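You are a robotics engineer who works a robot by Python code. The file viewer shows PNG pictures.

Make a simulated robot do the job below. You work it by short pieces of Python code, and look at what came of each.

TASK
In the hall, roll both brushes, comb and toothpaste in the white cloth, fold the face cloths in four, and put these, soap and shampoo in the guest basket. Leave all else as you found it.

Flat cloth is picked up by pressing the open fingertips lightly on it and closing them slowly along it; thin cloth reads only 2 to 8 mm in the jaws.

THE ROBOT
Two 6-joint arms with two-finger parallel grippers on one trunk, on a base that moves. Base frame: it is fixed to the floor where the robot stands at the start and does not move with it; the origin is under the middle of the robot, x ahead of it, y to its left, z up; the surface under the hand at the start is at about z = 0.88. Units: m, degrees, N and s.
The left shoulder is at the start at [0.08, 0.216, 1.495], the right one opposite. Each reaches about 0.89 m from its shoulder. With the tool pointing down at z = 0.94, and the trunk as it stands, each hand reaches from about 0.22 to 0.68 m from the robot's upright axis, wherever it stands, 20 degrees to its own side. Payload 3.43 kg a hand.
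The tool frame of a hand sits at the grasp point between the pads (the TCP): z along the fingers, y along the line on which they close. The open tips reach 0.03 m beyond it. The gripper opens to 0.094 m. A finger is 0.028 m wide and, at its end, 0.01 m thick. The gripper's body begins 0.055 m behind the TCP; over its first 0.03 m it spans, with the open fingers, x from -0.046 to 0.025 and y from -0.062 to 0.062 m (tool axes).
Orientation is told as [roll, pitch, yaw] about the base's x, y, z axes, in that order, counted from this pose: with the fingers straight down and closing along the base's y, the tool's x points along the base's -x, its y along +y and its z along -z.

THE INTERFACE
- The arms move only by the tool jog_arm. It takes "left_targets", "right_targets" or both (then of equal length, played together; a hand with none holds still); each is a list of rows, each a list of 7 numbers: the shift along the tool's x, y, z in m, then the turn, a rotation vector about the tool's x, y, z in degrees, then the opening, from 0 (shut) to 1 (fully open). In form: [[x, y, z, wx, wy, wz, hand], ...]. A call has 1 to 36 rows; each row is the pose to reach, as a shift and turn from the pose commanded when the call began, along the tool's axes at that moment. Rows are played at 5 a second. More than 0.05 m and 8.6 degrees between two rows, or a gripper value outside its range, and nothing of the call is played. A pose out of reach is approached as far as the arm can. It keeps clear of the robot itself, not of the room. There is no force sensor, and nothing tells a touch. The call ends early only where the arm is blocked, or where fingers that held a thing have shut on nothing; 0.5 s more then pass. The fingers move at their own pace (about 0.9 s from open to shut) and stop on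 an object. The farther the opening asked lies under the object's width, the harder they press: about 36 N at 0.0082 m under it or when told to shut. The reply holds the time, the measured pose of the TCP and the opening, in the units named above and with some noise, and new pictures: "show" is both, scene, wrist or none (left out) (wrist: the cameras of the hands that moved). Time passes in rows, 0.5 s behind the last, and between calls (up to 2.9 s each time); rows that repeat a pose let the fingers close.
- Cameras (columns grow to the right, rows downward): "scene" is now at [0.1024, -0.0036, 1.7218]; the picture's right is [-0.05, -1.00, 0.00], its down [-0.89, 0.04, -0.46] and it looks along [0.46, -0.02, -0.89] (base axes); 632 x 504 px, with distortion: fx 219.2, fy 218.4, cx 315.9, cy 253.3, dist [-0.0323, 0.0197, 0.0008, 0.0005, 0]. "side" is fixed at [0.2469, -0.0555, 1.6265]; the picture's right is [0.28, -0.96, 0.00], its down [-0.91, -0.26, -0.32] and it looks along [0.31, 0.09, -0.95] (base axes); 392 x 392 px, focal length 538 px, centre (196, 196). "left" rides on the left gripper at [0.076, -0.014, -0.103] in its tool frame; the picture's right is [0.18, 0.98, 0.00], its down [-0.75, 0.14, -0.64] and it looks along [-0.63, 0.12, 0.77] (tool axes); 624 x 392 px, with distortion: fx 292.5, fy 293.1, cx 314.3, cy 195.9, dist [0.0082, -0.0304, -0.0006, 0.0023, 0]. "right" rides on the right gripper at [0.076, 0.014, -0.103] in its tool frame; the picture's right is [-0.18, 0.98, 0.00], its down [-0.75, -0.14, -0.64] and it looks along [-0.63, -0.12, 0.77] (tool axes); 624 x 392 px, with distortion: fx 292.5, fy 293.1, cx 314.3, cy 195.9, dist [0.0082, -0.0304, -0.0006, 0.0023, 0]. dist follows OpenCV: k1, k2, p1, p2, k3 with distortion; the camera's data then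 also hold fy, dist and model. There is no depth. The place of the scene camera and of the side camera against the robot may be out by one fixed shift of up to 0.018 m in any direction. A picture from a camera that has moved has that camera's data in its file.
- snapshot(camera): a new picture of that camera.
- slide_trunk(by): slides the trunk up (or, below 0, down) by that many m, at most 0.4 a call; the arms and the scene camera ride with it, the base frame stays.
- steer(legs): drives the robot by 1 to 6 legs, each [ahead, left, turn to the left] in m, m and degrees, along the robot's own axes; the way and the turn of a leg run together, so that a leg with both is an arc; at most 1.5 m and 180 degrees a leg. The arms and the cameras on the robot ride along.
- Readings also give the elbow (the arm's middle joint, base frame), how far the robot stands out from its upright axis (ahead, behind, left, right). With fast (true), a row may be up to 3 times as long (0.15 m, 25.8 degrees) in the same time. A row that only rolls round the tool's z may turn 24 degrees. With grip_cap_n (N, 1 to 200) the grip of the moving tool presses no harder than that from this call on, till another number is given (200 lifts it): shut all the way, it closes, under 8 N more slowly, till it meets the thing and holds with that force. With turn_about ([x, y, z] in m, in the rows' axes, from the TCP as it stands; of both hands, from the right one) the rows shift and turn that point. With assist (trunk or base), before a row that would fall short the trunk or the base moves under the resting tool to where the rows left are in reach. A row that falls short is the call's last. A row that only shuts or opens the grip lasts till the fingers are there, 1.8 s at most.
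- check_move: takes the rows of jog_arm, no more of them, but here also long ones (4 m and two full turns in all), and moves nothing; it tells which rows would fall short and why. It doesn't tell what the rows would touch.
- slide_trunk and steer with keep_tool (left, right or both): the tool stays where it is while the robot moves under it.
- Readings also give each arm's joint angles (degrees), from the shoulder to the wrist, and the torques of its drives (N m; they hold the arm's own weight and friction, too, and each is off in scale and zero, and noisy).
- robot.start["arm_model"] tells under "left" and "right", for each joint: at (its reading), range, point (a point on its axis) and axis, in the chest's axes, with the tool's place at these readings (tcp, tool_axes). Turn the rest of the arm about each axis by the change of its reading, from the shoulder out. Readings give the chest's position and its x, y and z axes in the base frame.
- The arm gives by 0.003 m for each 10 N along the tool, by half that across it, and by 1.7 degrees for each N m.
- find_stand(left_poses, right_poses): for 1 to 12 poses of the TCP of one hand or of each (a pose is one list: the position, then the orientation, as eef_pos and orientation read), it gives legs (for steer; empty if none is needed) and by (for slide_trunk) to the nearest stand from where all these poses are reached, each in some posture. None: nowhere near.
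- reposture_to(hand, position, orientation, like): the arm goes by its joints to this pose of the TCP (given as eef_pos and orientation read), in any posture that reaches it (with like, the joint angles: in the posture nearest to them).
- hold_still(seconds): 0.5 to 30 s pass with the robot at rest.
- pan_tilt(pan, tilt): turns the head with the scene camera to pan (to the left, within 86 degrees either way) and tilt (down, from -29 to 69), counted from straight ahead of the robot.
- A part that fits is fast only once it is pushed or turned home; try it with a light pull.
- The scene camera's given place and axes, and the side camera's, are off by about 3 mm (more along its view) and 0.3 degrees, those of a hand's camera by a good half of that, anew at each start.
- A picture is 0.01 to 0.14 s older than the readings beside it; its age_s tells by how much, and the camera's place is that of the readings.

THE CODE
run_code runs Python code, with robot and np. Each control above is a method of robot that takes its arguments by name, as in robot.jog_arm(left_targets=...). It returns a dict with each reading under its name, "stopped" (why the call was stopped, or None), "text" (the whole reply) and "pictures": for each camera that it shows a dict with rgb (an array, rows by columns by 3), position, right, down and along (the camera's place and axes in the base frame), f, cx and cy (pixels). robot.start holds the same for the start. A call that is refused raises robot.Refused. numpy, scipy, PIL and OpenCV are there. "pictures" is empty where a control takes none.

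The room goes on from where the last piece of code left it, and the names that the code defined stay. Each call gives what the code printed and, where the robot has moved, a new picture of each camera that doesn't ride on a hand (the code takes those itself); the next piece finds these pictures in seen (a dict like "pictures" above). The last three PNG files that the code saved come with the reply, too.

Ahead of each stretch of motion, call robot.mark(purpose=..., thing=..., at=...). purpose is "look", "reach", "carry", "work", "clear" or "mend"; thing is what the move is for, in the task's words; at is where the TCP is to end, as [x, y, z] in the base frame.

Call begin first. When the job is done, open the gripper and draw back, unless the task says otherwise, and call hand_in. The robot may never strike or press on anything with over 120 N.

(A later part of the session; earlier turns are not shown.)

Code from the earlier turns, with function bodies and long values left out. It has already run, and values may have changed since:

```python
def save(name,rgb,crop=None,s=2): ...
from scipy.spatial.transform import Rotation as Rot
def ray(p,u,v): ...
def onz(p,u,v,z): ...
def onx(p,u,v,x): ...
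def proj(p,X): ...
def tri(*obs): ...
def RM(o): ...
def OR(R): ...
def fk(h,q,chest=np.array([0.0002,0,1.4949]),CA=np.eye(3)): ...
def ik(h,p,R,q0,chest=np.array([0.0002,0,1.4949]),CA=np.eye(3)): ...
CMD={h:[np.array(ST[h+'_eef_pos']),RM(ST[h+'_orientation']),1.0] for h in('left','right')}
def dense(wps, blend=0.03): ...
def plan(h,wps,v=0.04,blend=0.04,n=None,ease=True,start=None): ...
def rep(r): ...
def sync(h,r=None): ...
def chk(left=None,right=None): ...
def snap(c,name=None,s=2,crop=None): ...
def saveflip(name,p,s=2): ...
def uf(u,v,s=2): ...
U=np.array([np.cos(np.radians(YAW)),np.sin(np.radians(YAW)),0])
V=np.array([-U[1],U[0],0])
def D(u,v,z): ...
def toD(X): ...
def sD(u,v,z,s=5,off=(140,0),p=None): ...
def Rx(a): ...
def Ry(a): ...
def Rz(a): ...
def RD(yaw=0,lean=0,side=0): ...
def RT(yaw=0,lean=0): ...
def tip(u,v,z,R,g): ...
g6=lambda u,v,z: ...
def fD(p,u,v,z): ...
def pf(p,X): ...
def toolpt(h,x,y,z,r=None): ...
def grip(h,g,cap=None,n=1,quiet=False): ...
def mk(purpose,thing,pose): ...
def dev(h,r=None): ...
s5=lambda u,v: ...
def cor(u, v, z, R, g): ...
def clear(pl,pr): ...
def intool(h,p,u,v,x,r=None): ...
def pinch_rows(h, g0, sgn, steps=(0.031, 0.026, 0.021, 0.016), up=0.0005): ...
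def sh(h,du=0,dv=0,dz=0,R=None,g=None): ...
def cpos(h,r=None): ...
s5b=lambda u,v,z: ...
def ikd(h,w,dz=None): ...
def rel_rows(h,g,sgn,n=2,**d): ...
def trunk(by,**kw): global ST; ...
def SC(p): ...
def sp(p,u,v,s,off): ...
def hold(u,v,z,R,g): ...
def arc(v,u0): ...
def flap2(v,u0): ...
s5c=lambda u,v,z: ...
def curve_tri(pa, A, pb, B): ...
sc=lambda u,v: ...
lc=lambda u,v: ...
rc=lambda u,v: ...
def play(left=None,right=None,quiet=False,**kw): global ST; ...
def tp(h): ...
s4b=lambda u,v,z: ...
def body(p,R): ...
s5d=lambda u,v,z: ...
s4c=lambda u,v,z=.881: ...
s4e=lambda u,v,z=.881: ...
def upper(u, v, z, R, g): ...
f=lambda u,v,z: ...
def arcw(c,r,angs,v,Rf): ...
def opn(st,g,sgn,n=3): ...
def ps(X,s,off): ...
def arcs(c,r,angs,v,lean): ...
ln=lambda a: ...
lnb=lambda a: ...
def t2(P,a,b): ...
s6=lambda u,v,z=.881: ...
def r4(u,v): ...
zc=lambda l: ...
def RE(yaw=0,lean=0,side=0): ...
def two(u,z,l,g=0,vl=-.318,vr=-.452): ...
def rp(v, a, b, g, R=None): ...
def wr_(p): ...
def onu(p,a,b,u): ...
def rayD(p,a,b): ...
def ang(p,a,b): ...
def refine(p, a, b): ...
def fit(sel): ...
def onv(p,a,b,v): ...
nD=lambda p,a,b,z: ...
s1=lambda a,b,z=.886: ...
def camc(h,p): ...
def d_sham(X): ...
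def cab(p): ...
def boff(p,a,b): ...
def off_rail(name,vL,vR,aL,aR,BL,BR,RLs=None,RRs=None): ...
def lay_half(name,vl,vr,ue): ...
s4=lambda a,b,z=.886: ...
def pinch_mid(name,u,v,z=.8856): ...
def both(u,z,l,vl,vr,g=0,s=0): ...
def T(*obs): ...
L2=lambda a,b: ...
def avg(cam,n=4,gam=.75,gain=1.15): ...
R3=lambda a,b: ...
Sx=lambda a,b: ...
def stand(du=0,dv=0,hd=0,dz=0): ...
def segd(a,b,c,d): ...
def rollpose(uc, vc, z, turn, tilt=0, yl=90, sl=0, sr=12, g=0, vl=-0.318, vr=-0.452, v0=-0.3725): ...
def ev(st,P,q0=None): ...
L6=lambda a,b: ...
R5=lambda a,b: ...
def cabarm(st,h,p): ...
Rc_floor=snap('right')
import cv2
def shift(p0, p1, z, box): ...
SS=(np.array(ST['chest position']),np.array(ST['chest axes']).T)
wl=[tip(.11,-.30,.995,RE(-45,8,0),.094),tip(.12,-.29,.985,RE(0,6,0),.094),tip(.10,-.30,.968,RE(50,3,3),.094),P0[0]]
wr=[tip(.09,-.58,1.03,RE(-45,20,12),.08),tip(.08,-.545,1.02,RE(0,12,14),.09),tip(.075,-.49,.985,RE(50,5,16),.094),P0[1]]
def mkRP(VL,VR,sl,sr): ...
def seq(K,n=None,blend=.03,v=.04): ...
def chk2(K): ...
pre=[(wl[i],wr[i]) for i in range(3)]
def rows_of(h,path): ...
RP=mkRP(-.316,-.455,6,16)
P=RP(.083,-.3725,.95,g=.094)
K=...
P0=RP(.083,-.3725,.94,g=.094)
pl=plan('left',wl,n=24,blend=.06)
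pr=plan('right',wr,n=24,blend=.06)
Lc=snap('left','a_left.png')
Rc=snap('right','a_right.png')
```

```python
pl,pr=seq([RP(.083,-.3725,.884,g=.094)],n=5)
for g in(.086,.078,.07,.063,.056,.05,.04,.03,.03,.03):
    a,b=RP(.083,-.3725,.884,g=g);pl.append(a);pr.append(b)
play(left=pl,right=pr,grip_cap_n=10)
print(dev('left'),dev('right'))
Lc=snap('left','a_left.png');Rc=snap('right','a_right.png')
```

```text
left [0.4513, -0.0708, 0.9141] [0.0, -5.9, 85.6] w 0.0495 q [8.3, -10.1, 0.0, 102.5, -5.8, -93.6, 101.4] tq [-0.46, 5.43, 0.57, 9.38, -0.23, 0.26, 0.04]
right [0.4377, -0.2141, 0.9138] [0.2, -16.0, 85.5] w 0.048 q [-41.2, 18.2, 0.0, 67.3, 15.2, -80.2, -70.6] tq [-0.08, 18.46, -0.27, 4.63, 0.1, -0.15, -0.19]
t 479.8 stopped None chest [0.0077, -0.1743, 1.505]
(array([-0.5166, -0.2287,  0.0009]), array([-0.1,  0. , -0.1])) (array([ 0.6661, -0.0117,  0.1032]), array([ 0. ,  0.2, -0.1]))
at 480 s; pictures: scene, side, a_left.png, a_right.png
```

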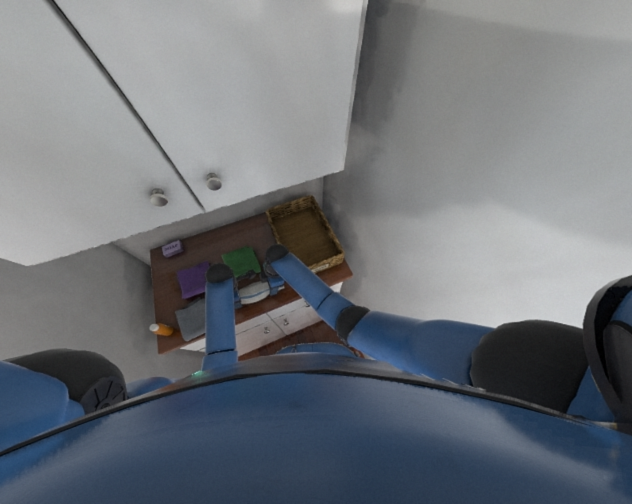

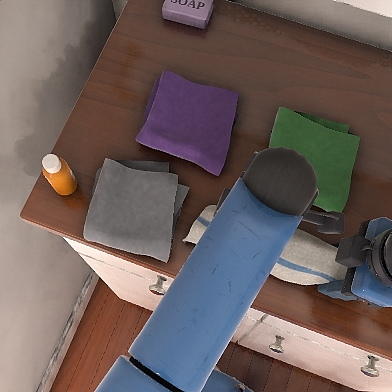

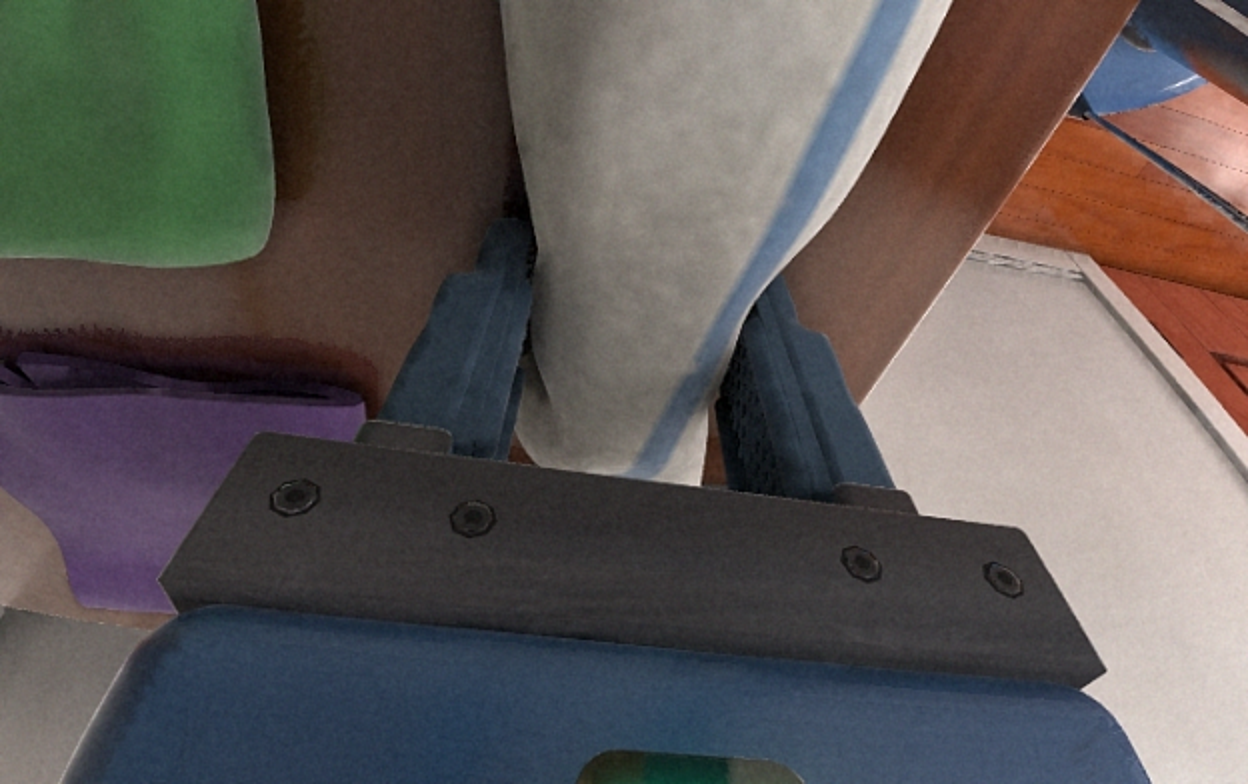

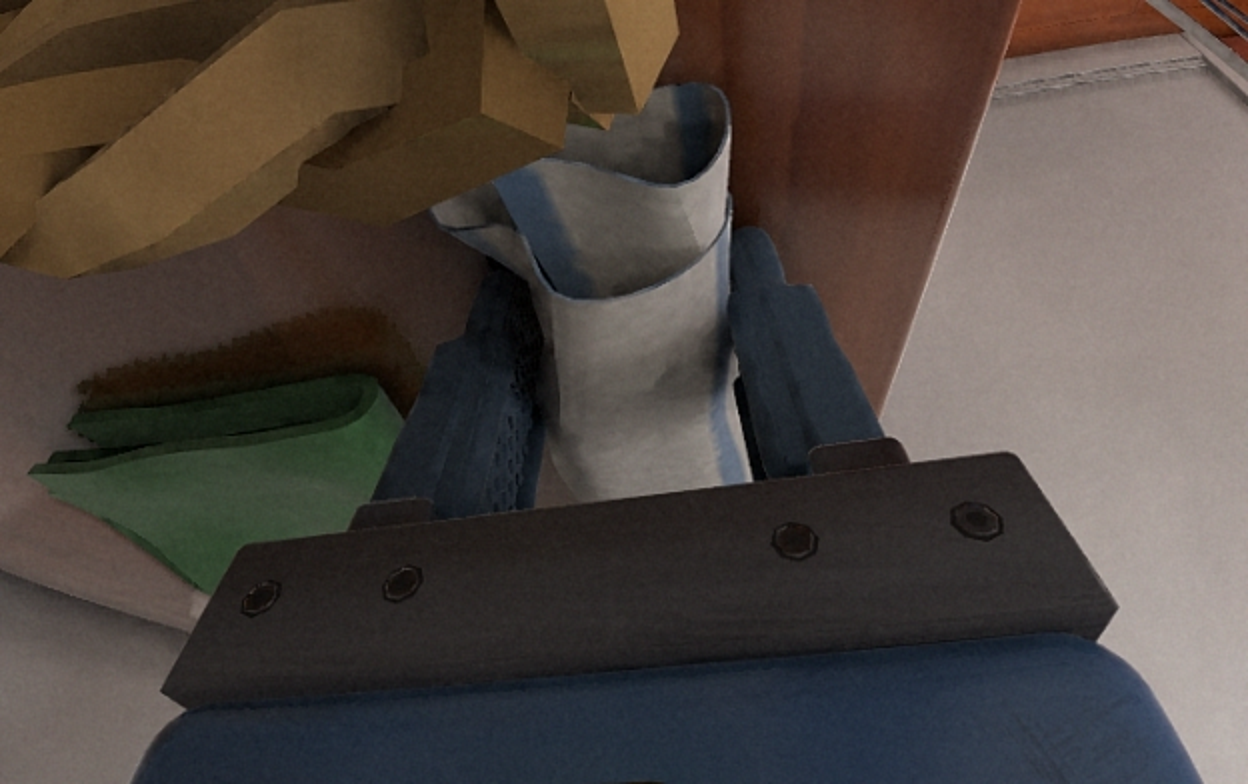

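```python
G=.03
K=[RP(.085,-.3725,.925,g=G),RP(.10,-.38,.955,6,g=G),RP(.13,-.40,.982,20,g=G),RP(.155,-.43,.997,40,3,g=G)]
pl,pr=seq(K,v=.022,blend=.03);print(len(pl),len(pr),min(cab(p) for p in pl));chk(pl,pr)
mk('carry','white cloth roll',RP(.218,-.605,.894,90)[0])
play(left=pl,right=pr)
Lc=snap('left','a_left.png');Rc=snap('right','a_right.png');S3=snap('side');save('a_side.png',S3['rgb'],(160,100,392,350),4)
```

```text
14 14 0.064
14 rows; every row is in reach
left [0.551, -0.1488, 1.027] [-3.0, -6.0, 45.8] w 0.0491 q [2.3, 6.5, 0.0, 105.0, -4.6, -106.3, 66.2] tq [-0.12, 11.13, 0.61, 9.87, -0.1, 0.51, 0.07]
right [0.4482, -0.2492, 1.0262] [-3.1, -16.0, 46.2] w 0.048 q [-40.9, 12.3, 0.0, 95.9, 5.1, -92.7, -28.3] tq [-0.53, 16.48, -0.32, 5.05, 0.15, -0.01, -0.26]
t 482.9 stopped None chest [0.0082, -0.1743, 1.505]
at 483 s; pictures: scene, side, a_left.png, a_right.png, a_side.png
```

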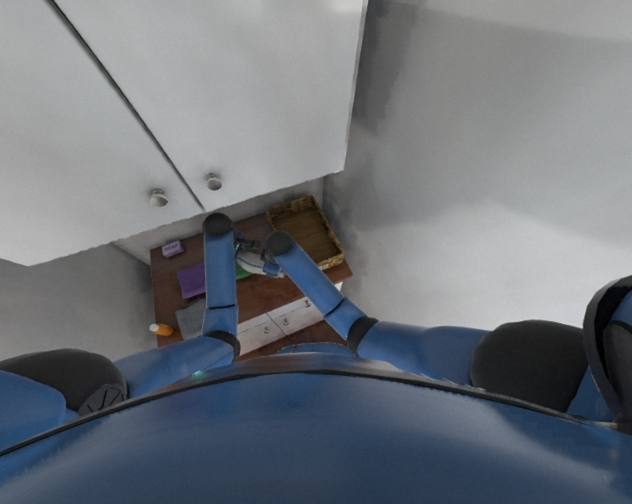

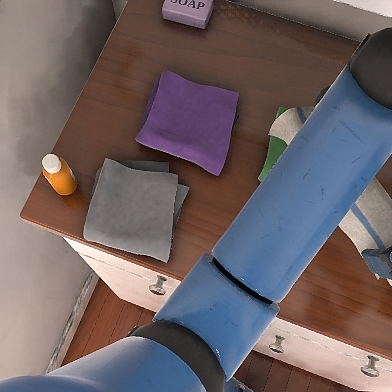

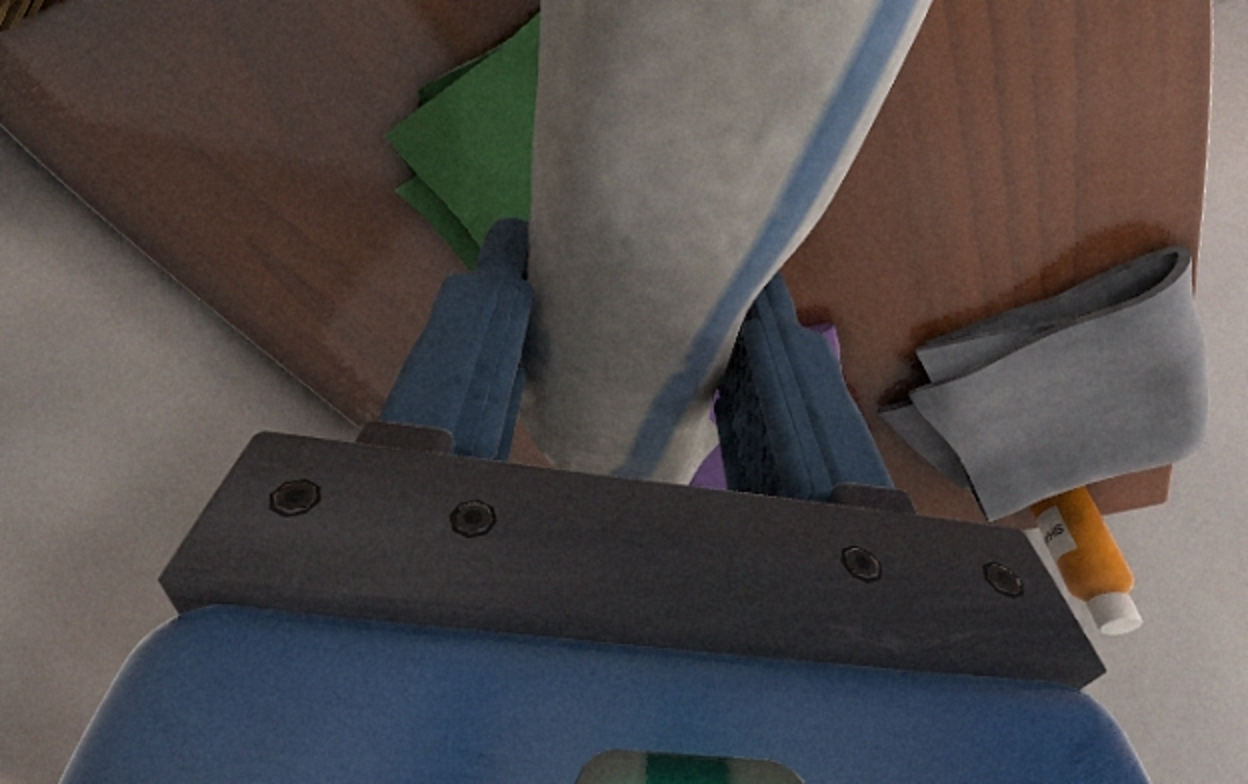

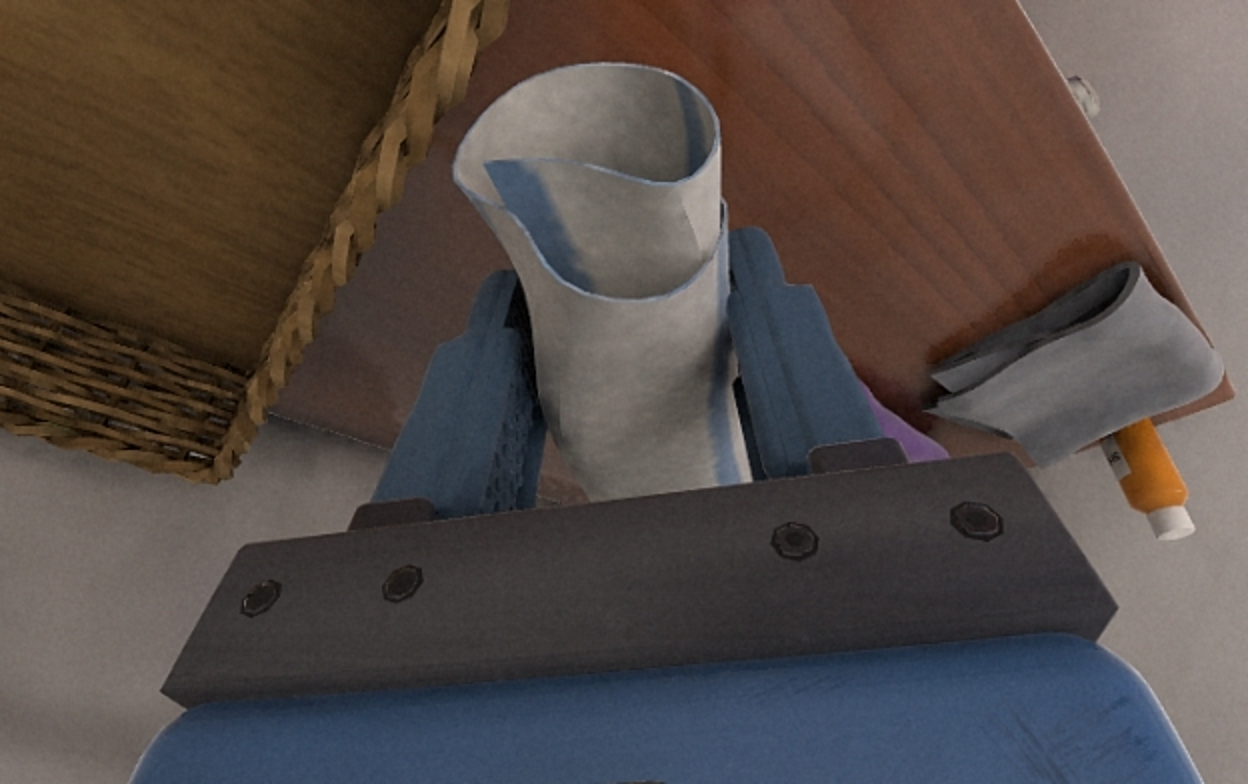

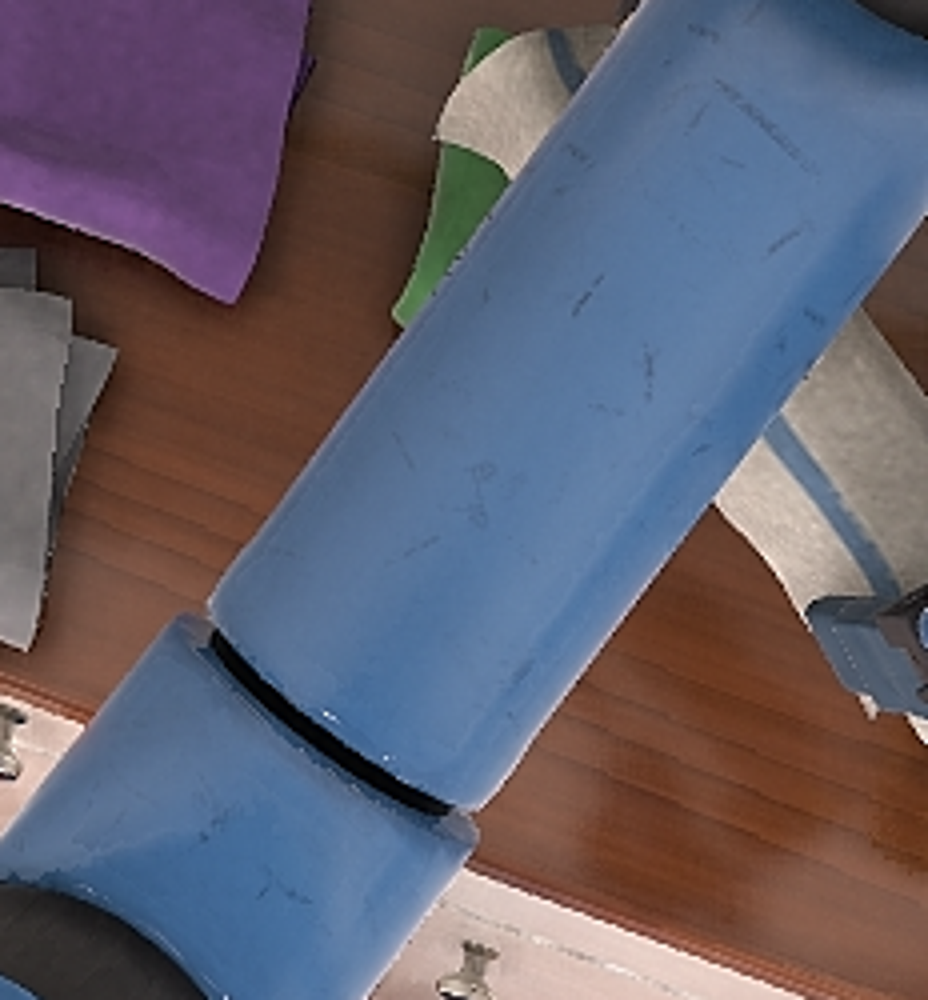

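```python
K=[RP(.17,-.47,.999,58,7,g=G),RP(.20,-.57,1.002,85,15,g=G),RP(.218,-.655,.998,90,24,g=G),RP(.218,-.675,.975,90,28,g=G)]
pl,pr=seq(K,v=.025,blend=.04);print(len(pl),len(pr),min(cabarm(SS,'left',p) for p in pl),min(ev(SS,(a,b))[1] for a,b in zip(pl,pr)));chk(pl,pr)
play(left=pl,right=pr)
Lc=snap('left','a_left.png');Rc=snap('right','a_right.png');SCN,m=avg('scene',4);save('a_scene.png',m,(240,180,370,300),8)
```

```text
17 17 0.063 0.095
17 rows; every row is in reach
left [0.6118, -0.4271, 1.0024] [-28.0, -5.3, -1.5] w 0.048 q [-12.3, 30.3, 0.0, 61.3, 20.8, -71.7, 30.8] tq [-0.5, 19.89, 0.58, 11.08, 0.49, 0.97, 0.03]
right [0.4683, -0.4137, 1.0004] [-28.9, -14.3, 3.3] w 0.0472 q [-35.9, 12.7, 0.0, 86.6, -30.6, -89.6, 9.4] tq [-0.46, 16.23, -0.25, 4.74, -0.33, -0.17, -0.26]
t 487.8 stopped None chest [0.0082, -0.1745, 1.505]
at 488 s; pictures: scene, side, a_left.png, a_right.png, a_scene.png
```

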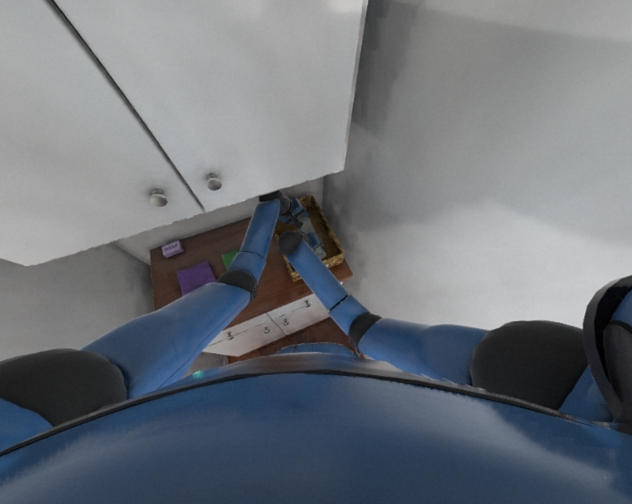

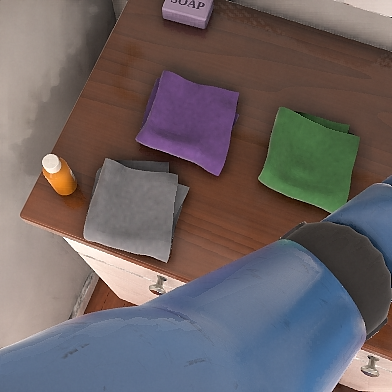

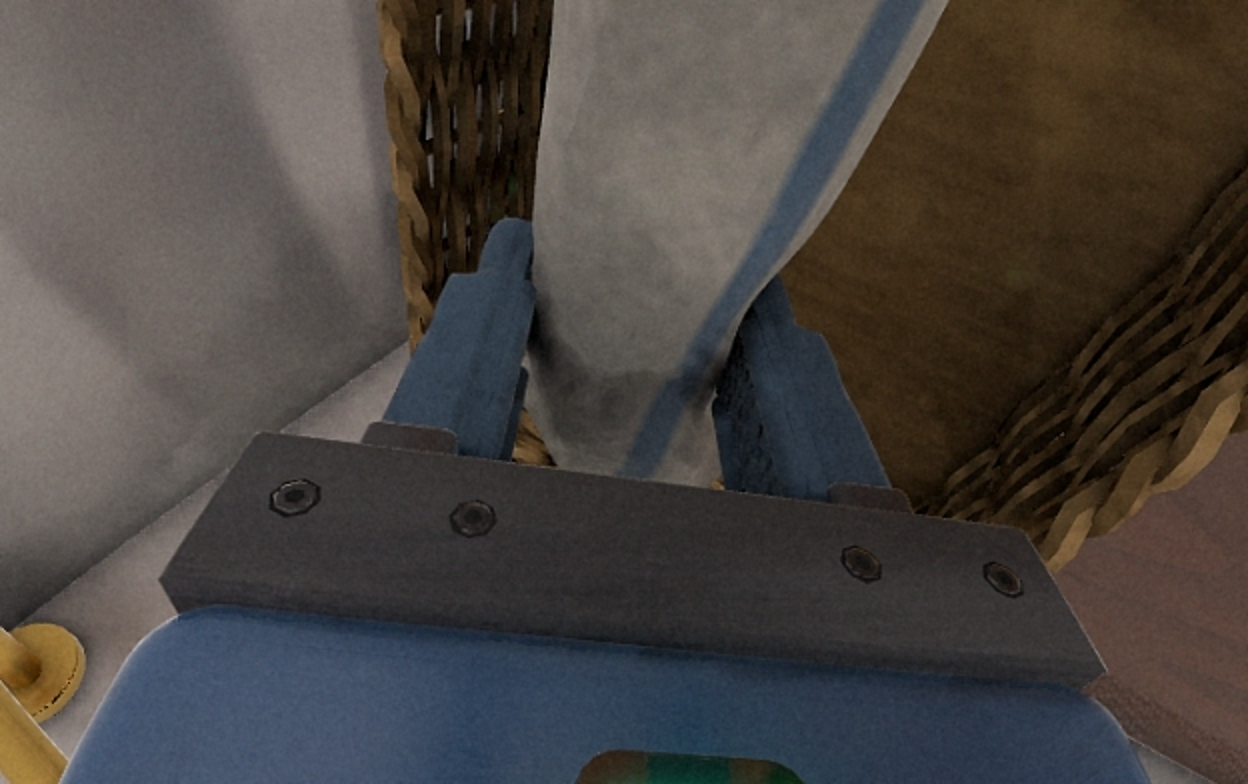

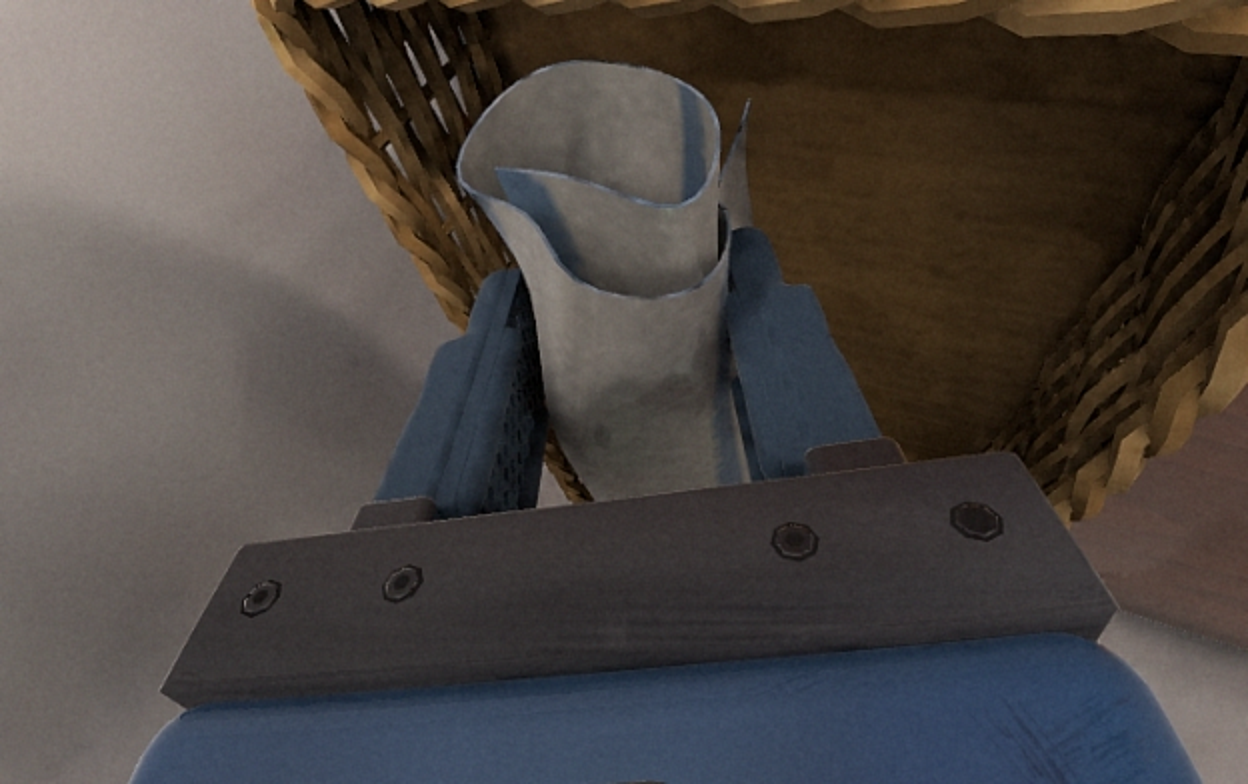

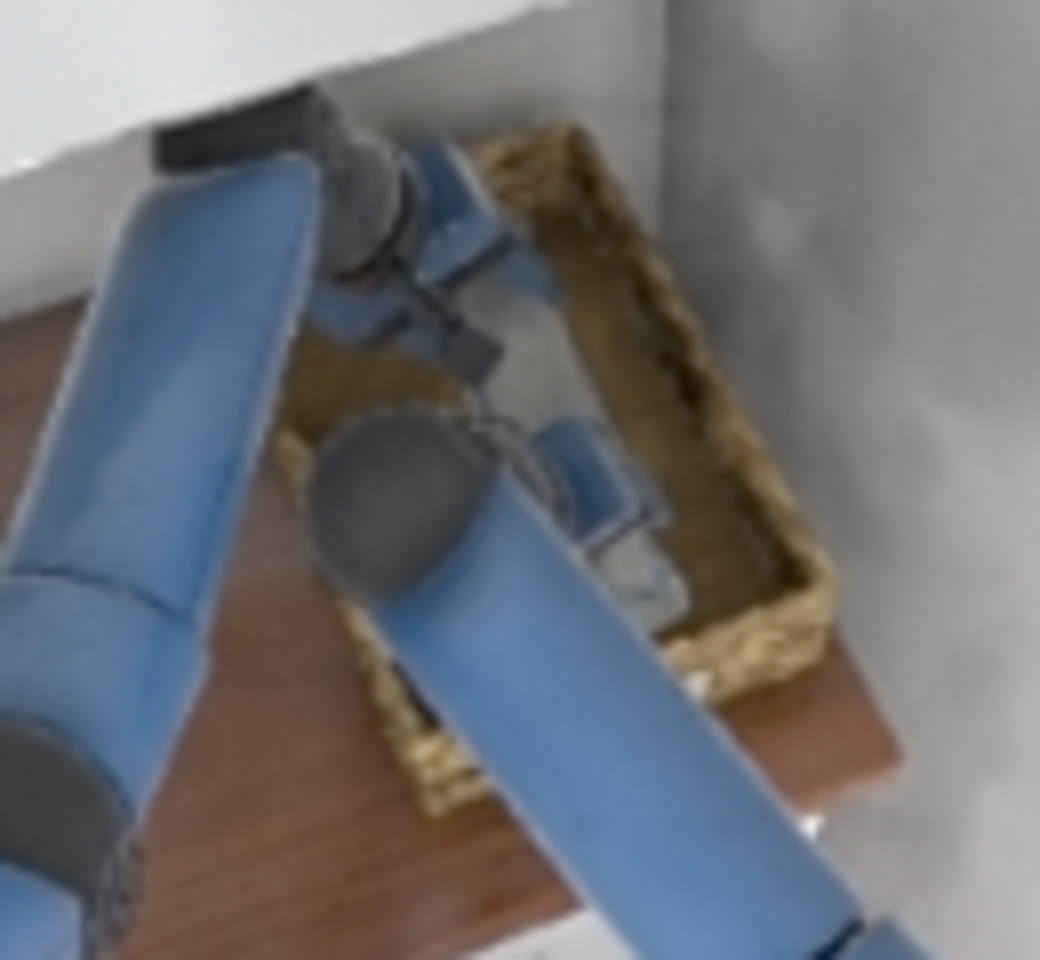

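```python
def avgp(cam,n=8):
    ps=[snap(cam) for _ in range(n)];p=dict(ps[-1]);p['rgb']=np.mean([q['rgb'].astype(float) for q in ps],0);return p
La=avgp('left');Ra=avgp('right')
Kc=np.array([[292.5,0,314.3],[0,293.1,195.9],[0,0,1]]);dc=np.array([0.0082,-0.0304,-0.0006,0.0023,0])
def rect(p,z,box,res=.001):
    us=np.arange(box[0],box[1],res);vs=np.arange(box[2],box[3],res)
    G_=D(0,0,z)+us[:,None,None]*U+vs[None,:,None]*V
    X=(G_.reshape(-1,3)-p['position'])@np.c_[p['right'],p['down'],p['along']]
    uv=cv2.projectPoints(X,np.zeros(3),np.zeros(3),Kc,dc)[0].reshape(len(us),len(vs),2).astype(np.float32)
    return cv2.remap(np.asarray(p['rgb'],np.float32),uv[...,0],uv[...,1],cv2.INTER_LINEAR)
def bp(im):
    g=np.log(im.mean(2)+5);g=cv2.GaussianBlur(g,(0,0),1)-cv2.GaussianBlur(g,(0,0),5);return (g-g.mean())/g.std()
box=(.20,.32,-.64,-.585)
for nm,(a,b) in dict(LR=(La,Ra),LF=(La,Rc_floor),RF=(Ra,Rc_floor)).items():
    zs=np.arange(.878,.905,.001);c=[float((bp(rect(a,z,box))*bp(rect(b,z,box))).mean()) for z in zs]
    print(nm,zs[np.argmax(c)].round(3),np.round(c,2))
ims=[rect(p,.888,(.06,.41,-.78,-.53))[::-1,::-1] for p in(La,Ra,Rc_floor)]
save('a_r.png',np.clip(np.hstack(ims)*1.6,0,255),None,2)
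```

```text
LR 0.886 [-0.03 -0.02  0.    0.03  0.06  0.09  0.1   0.1   0.1   0.1   0.09  0.07  0.05  0.02 -0.01 -0.03 -0.04 -0.04 -0.04 -0.05 -0.05 -0.05 -0.03 -0.02
 -0.01 -0.   -0.01 -0.01]
LF 0.885 [ 0.15  0.16  0.18  0.19  0.2   0.21  0.22  0.23  0.22  0.21  0.19  0.16  0.14  0.11  0.07  0.04  0.01 -0.02 -0.05 -0.06 -0.08 -0.09 -0.1  -0.11
 -0.11 -0.11 -0.1  -0.09]
RF 0.89 [-0.06 -0.06 -0.06 -0.05 -0.02  0.01  0.05  0.1   0.15  0.2   0.24  0.27  0.27  0.25  0.21  0.18  0.13  0.08  0.03  0.   -0.02 -0.03 -0.03 -0.03
 -0.02 -0.01 -0.    0.  ]
at 488 s; pictures: a_r.png
```

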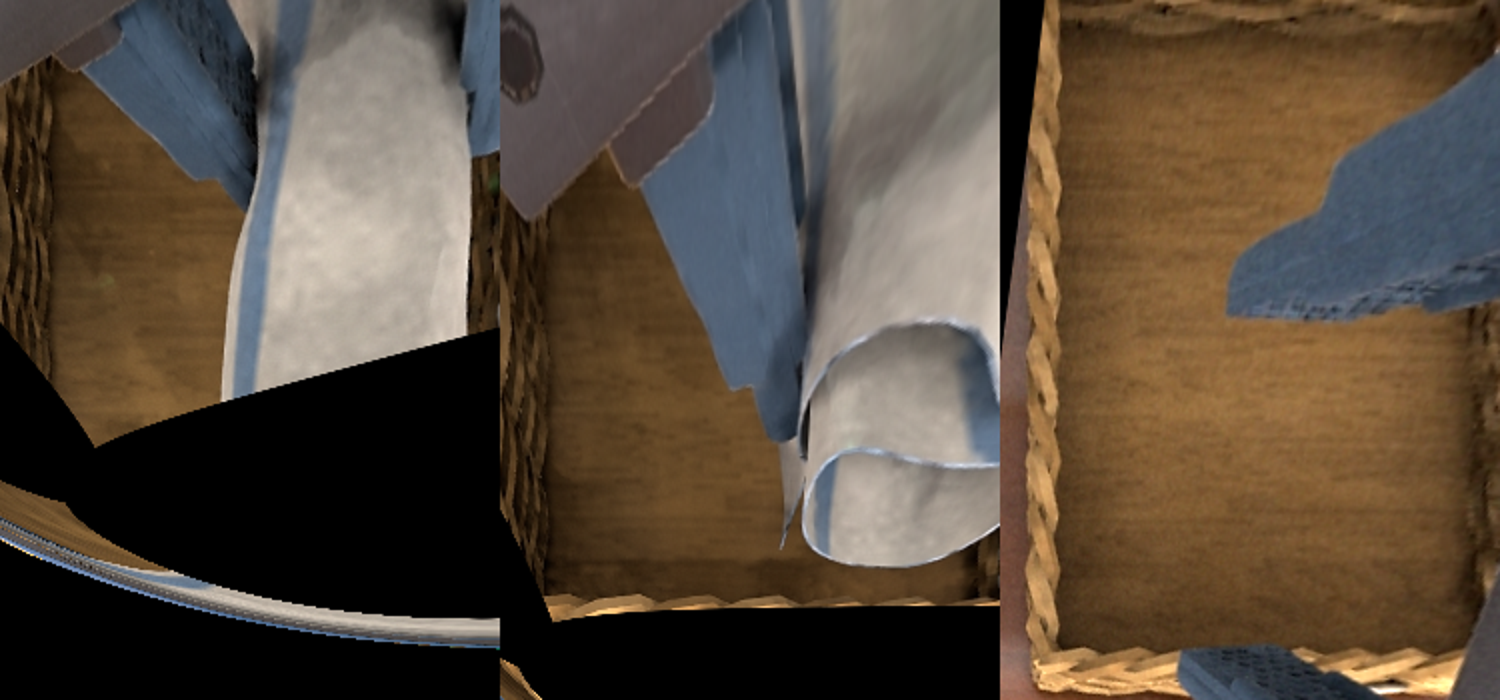

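```python
for box in[(.23,.30,-.598,-.562),(.21,.27,-.615,-.575)]:
  for nm,(a,b) in dict(LR=(La,Ra),LF=(La,Rc_floor),RF=(Ra,Rc_floor)).items():
    zs=np.arange(.878,.90,.0005);c=[float((bp(rect(a,z,box))*bp(rect(b,z,box))).mean()) for z in zs]
    print(nm,zs[np.argmax(c)].round(4),round(max(c),2))
ZF=.887
def rimclear(P,g=.048):
    # distance of the left finger and body outline from the left rim (v,z plane)
    out=[]
    for p,R,_ in P:
        pts=[(x,g/2+t,z) for x in(-.014,.014) for t,z in((.01,.03),(.012,0),(.016,-.01),(.017,-.05))]+[(x,.056,z) for x in(-.046,.025) for z in(-.055,-.085,-.11)]
        X=np.array([toD(p+R@np.array(q)) for q in pts]);X=np.vstack([X[i]+t*(X[i+1]-X[i]) for i in(0,1,2,4,5,6,8,9,11,12) for t in np.linspace(0,1,8)])
        out.append(np.hypot(np.maximum(0,-.556-X[:,1]),np.maximum(0,X[:,2]-.964)).min())
    return round(float(min(out)),3)
zt=lambda t:ZF+.004+.0345*np.sin(np.radians(t))
K=[RP(.22,-.682,.945,90,30,g=G),RP(.22,-.672,zt(28)+.006,90,28,g=G),RP(.22,-.65,zt(21)+.002,90,21,g=G),RP(.22,-.625,zt(10)+.001,90,10,g=G),RP(.22,-.605,zt(0),90,0,g=G)]
pl,pr=seq(K,v=.014,blend=.015);print(len(pl),[rimclear((a,b)) for a,b in zip(pl,pr)]);chk(pl,pr)
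```

```text
LR 0.889 0.67
LF 0.888 0.6
RF 0.8895 0.59
LR 0.8885 0.82
LF 0.887 0.75
RF 0.8895 0.76
18 [0.055, 0.047, 0.04, 0.032, 0.023, 0.018, 0.014, 0.01, 0.008, 0.005, 0.003, 0.001, 0.0, 0.0, 0.001, 0.002, 0.002, 0.003]
18 rows; every row is in reach
at 488 s; pictures: scene, side
```

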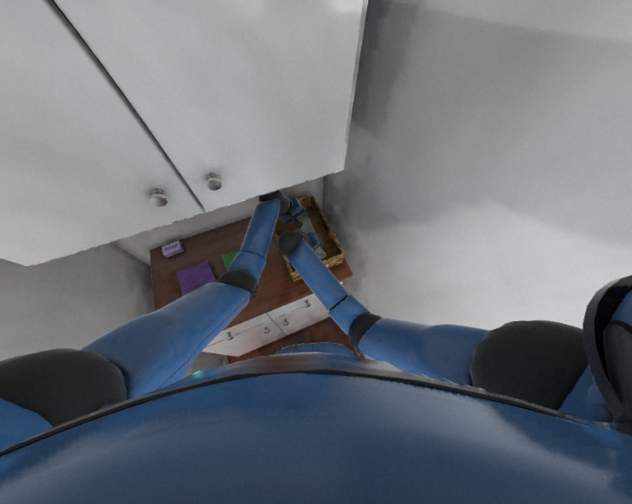

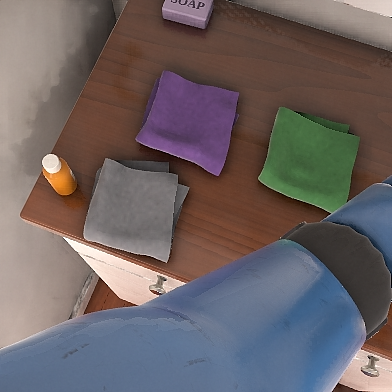

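```python
ZF=.888
K=[RP(.22,-.695,.952,90,30,g=G),RP(.22,-.678,.922,90,28,g=G),RP(.22,-.657,.9055,90,18,g=G),RP(.22,-.63,.898,90,6,g=G),RP(.22,-.604,.8945,90,-4,g=G)]
pl,pr=seq(K,v=.016,blend=.015);print(len(pl),[rimclear((a,b)) for a,b in zip(pl,pr)],min(ev(SS,(a,b))[1] for a,b in zip(pl,pr)),ev(SS,K[-1]));chk(pl,pr)
```

```text
17 [0.058, 0.056, 0.05, 0.038, 0.029, 0.026, 0.023, 0.021, 0.018, 0.016, 0.013, 0.01, 0.008, 0.007, 0.008, 0.009, 0.009] 0.101 ([(np.True_, 20, 22, -66, 39), (np.True_, 41, 78, -73, 9)], 0.129)
17 rows; every row is in reach
at 488 s; pictures: scene, side
```

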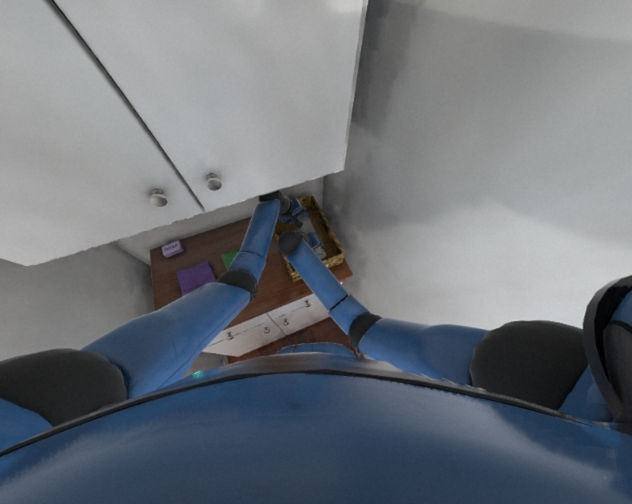

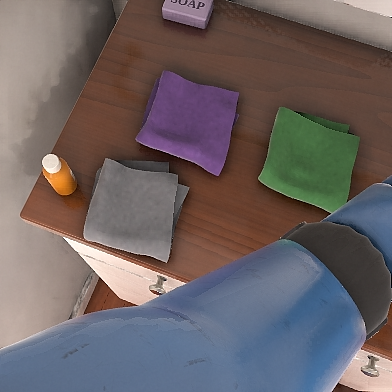

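```python
K[-1]=RP(.22,-.605,.894,90,-2,g=G)
pl,pr=seq(K,v=.016,blend=.015)
play(left=pl[:9],right=pr[:9])
print(tp('left'),tp('right'),dev('left'),dev('right'))
Lc=snap('left','a_left.png');Rc=snap('right','a_right.png')
```

```text
left [0.6153, -0.4098, 0.934] [-15.5, -5.8, -2.9] w 0.0476 q [-14.3, 36.9, 0.0, 40.3, 10.3, -63.7, 31.5] tq [-0.87, 19.96, 0.46, 10.21, -0.01, 0.64, 0.11]
right [0.4714, -0.3952, 0.9326] [-16.1, -15.6, 0.1] w 0.0472 q [-33.1, 12.4, 0.0, 77.7, -18.6, -77.7, 12.8] tq [-0.26, 15.77, -0.31, 4.99, -0.28, -0.17, -0.12]
t 490.4 stopped None chest [0.0082, -0.1743, 1.505]
[ 0.2765 -0.6531  0.9046] [ 0.1375 -0.6492  0.9041] (array([0.0754, 0.0785, 0.658 ]), array([ 0. , -0. , -0.2])) (array([-0.381 ,  0.1235,  0.7039]), array([-0. , -0.2,  0. ]))
at 490 s; pictures: scene, side, a_left.png, a_right.png
```

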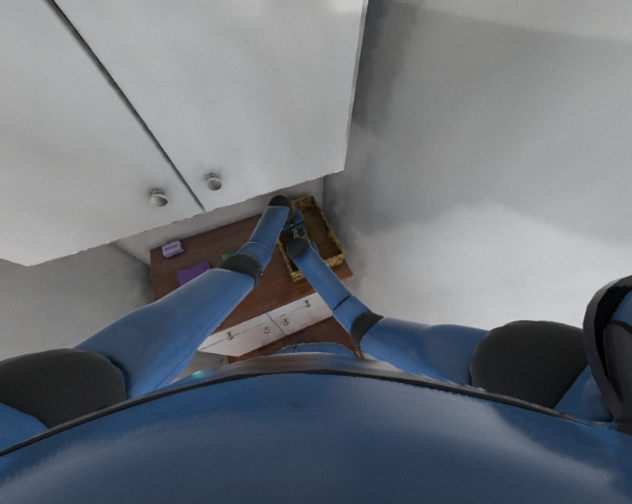

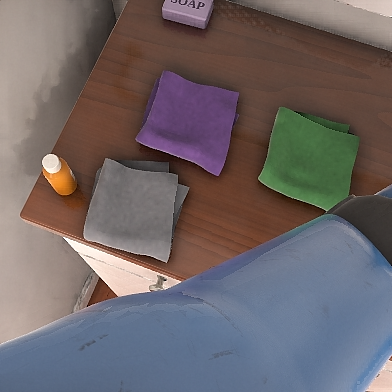

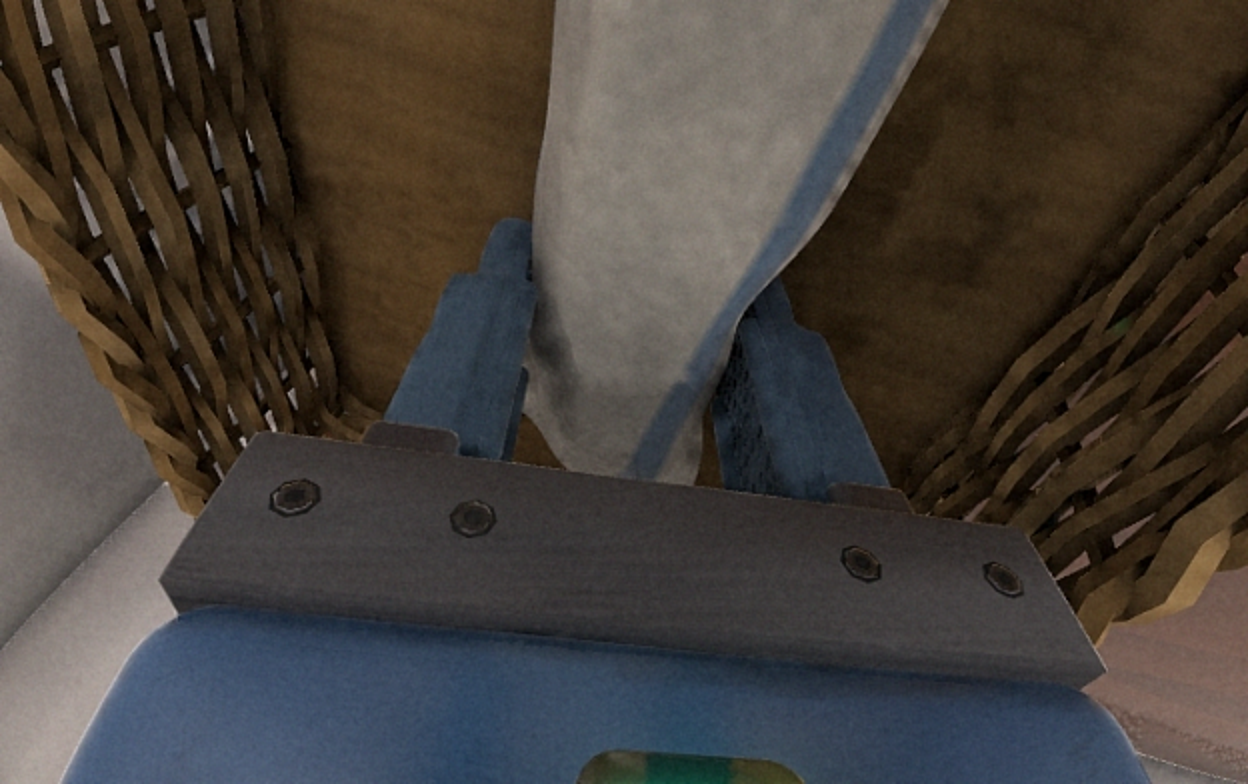

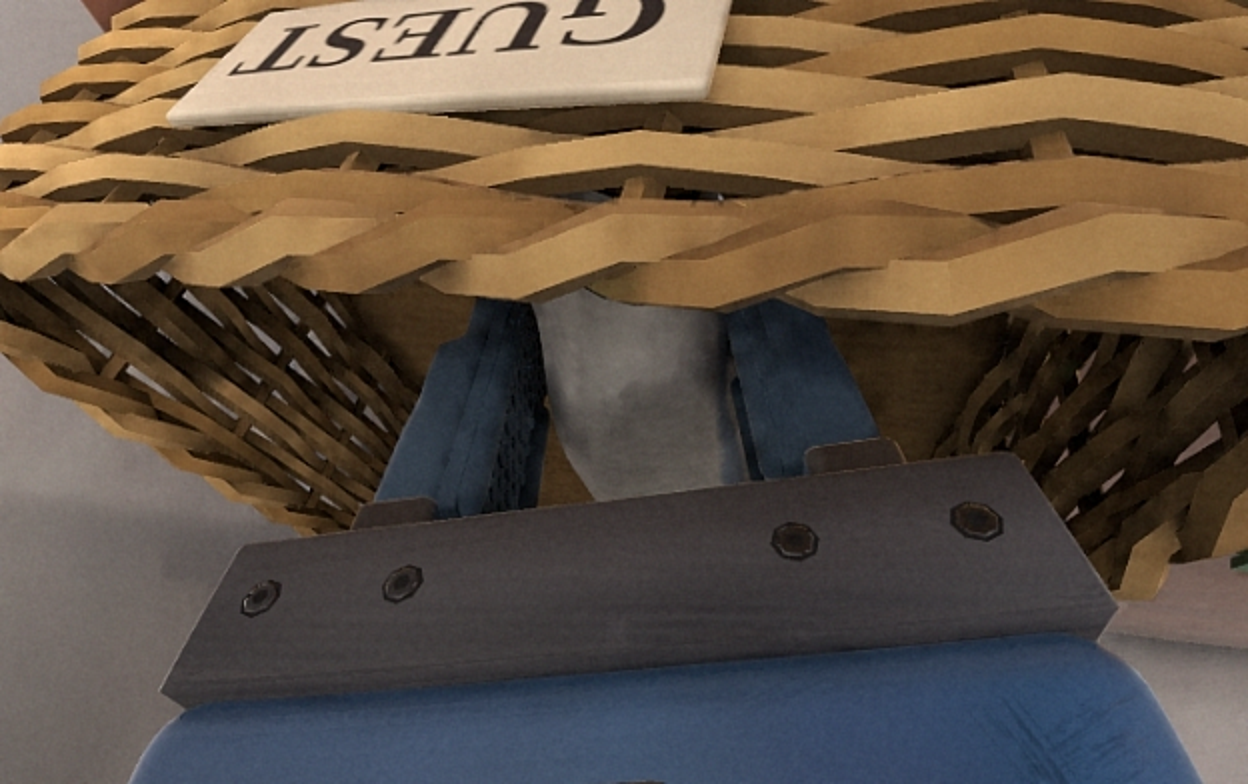

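```python
play(left=pl[9:],right=pr[9:])
print(tp('left'),tp('right'),dev('left'),dev('right'))
Lc=snap('left','a_left.png');Rc=snap('right','a_right.png')
```

```text
left [0.6184, -0.3743, 0.9264] [1.8, -5.8, -4.9] w 0.048 q [-16.3, 43.1, 0.0, 28.5, -5.2, -68.0, 37.7] tq [0.42, 18.57, 0.55, 8.15, -0.51, 0.53, 0.1]
right [0.4743, -0.3585, 0.9254] [2.1, -16.4, -5.2] w 0.0468 q [-30.2, 11.7, 0.0, 78.5, -1.1, -73.7, 10.8] tq [-1.33, 13.51, -0.4, 4.24, 0.51, -0.36, -0.28]
t 492.2 stopped None chest [0.0071, -0.1747, 1.5051]
[ 0.2765 -0.607   0.8942] [ 0.1375 -0.603   0.8949] (array([ 0.5049, -1.432 ,  2.3891]), array([-0.2,  0.2, -0.4])) (array([-0.2409, -0.4925,  1.6515]), array([-0. , -0.4, -0.3]))
at 493 s; pictures: scene, side, a_left.png, a_right.png
```

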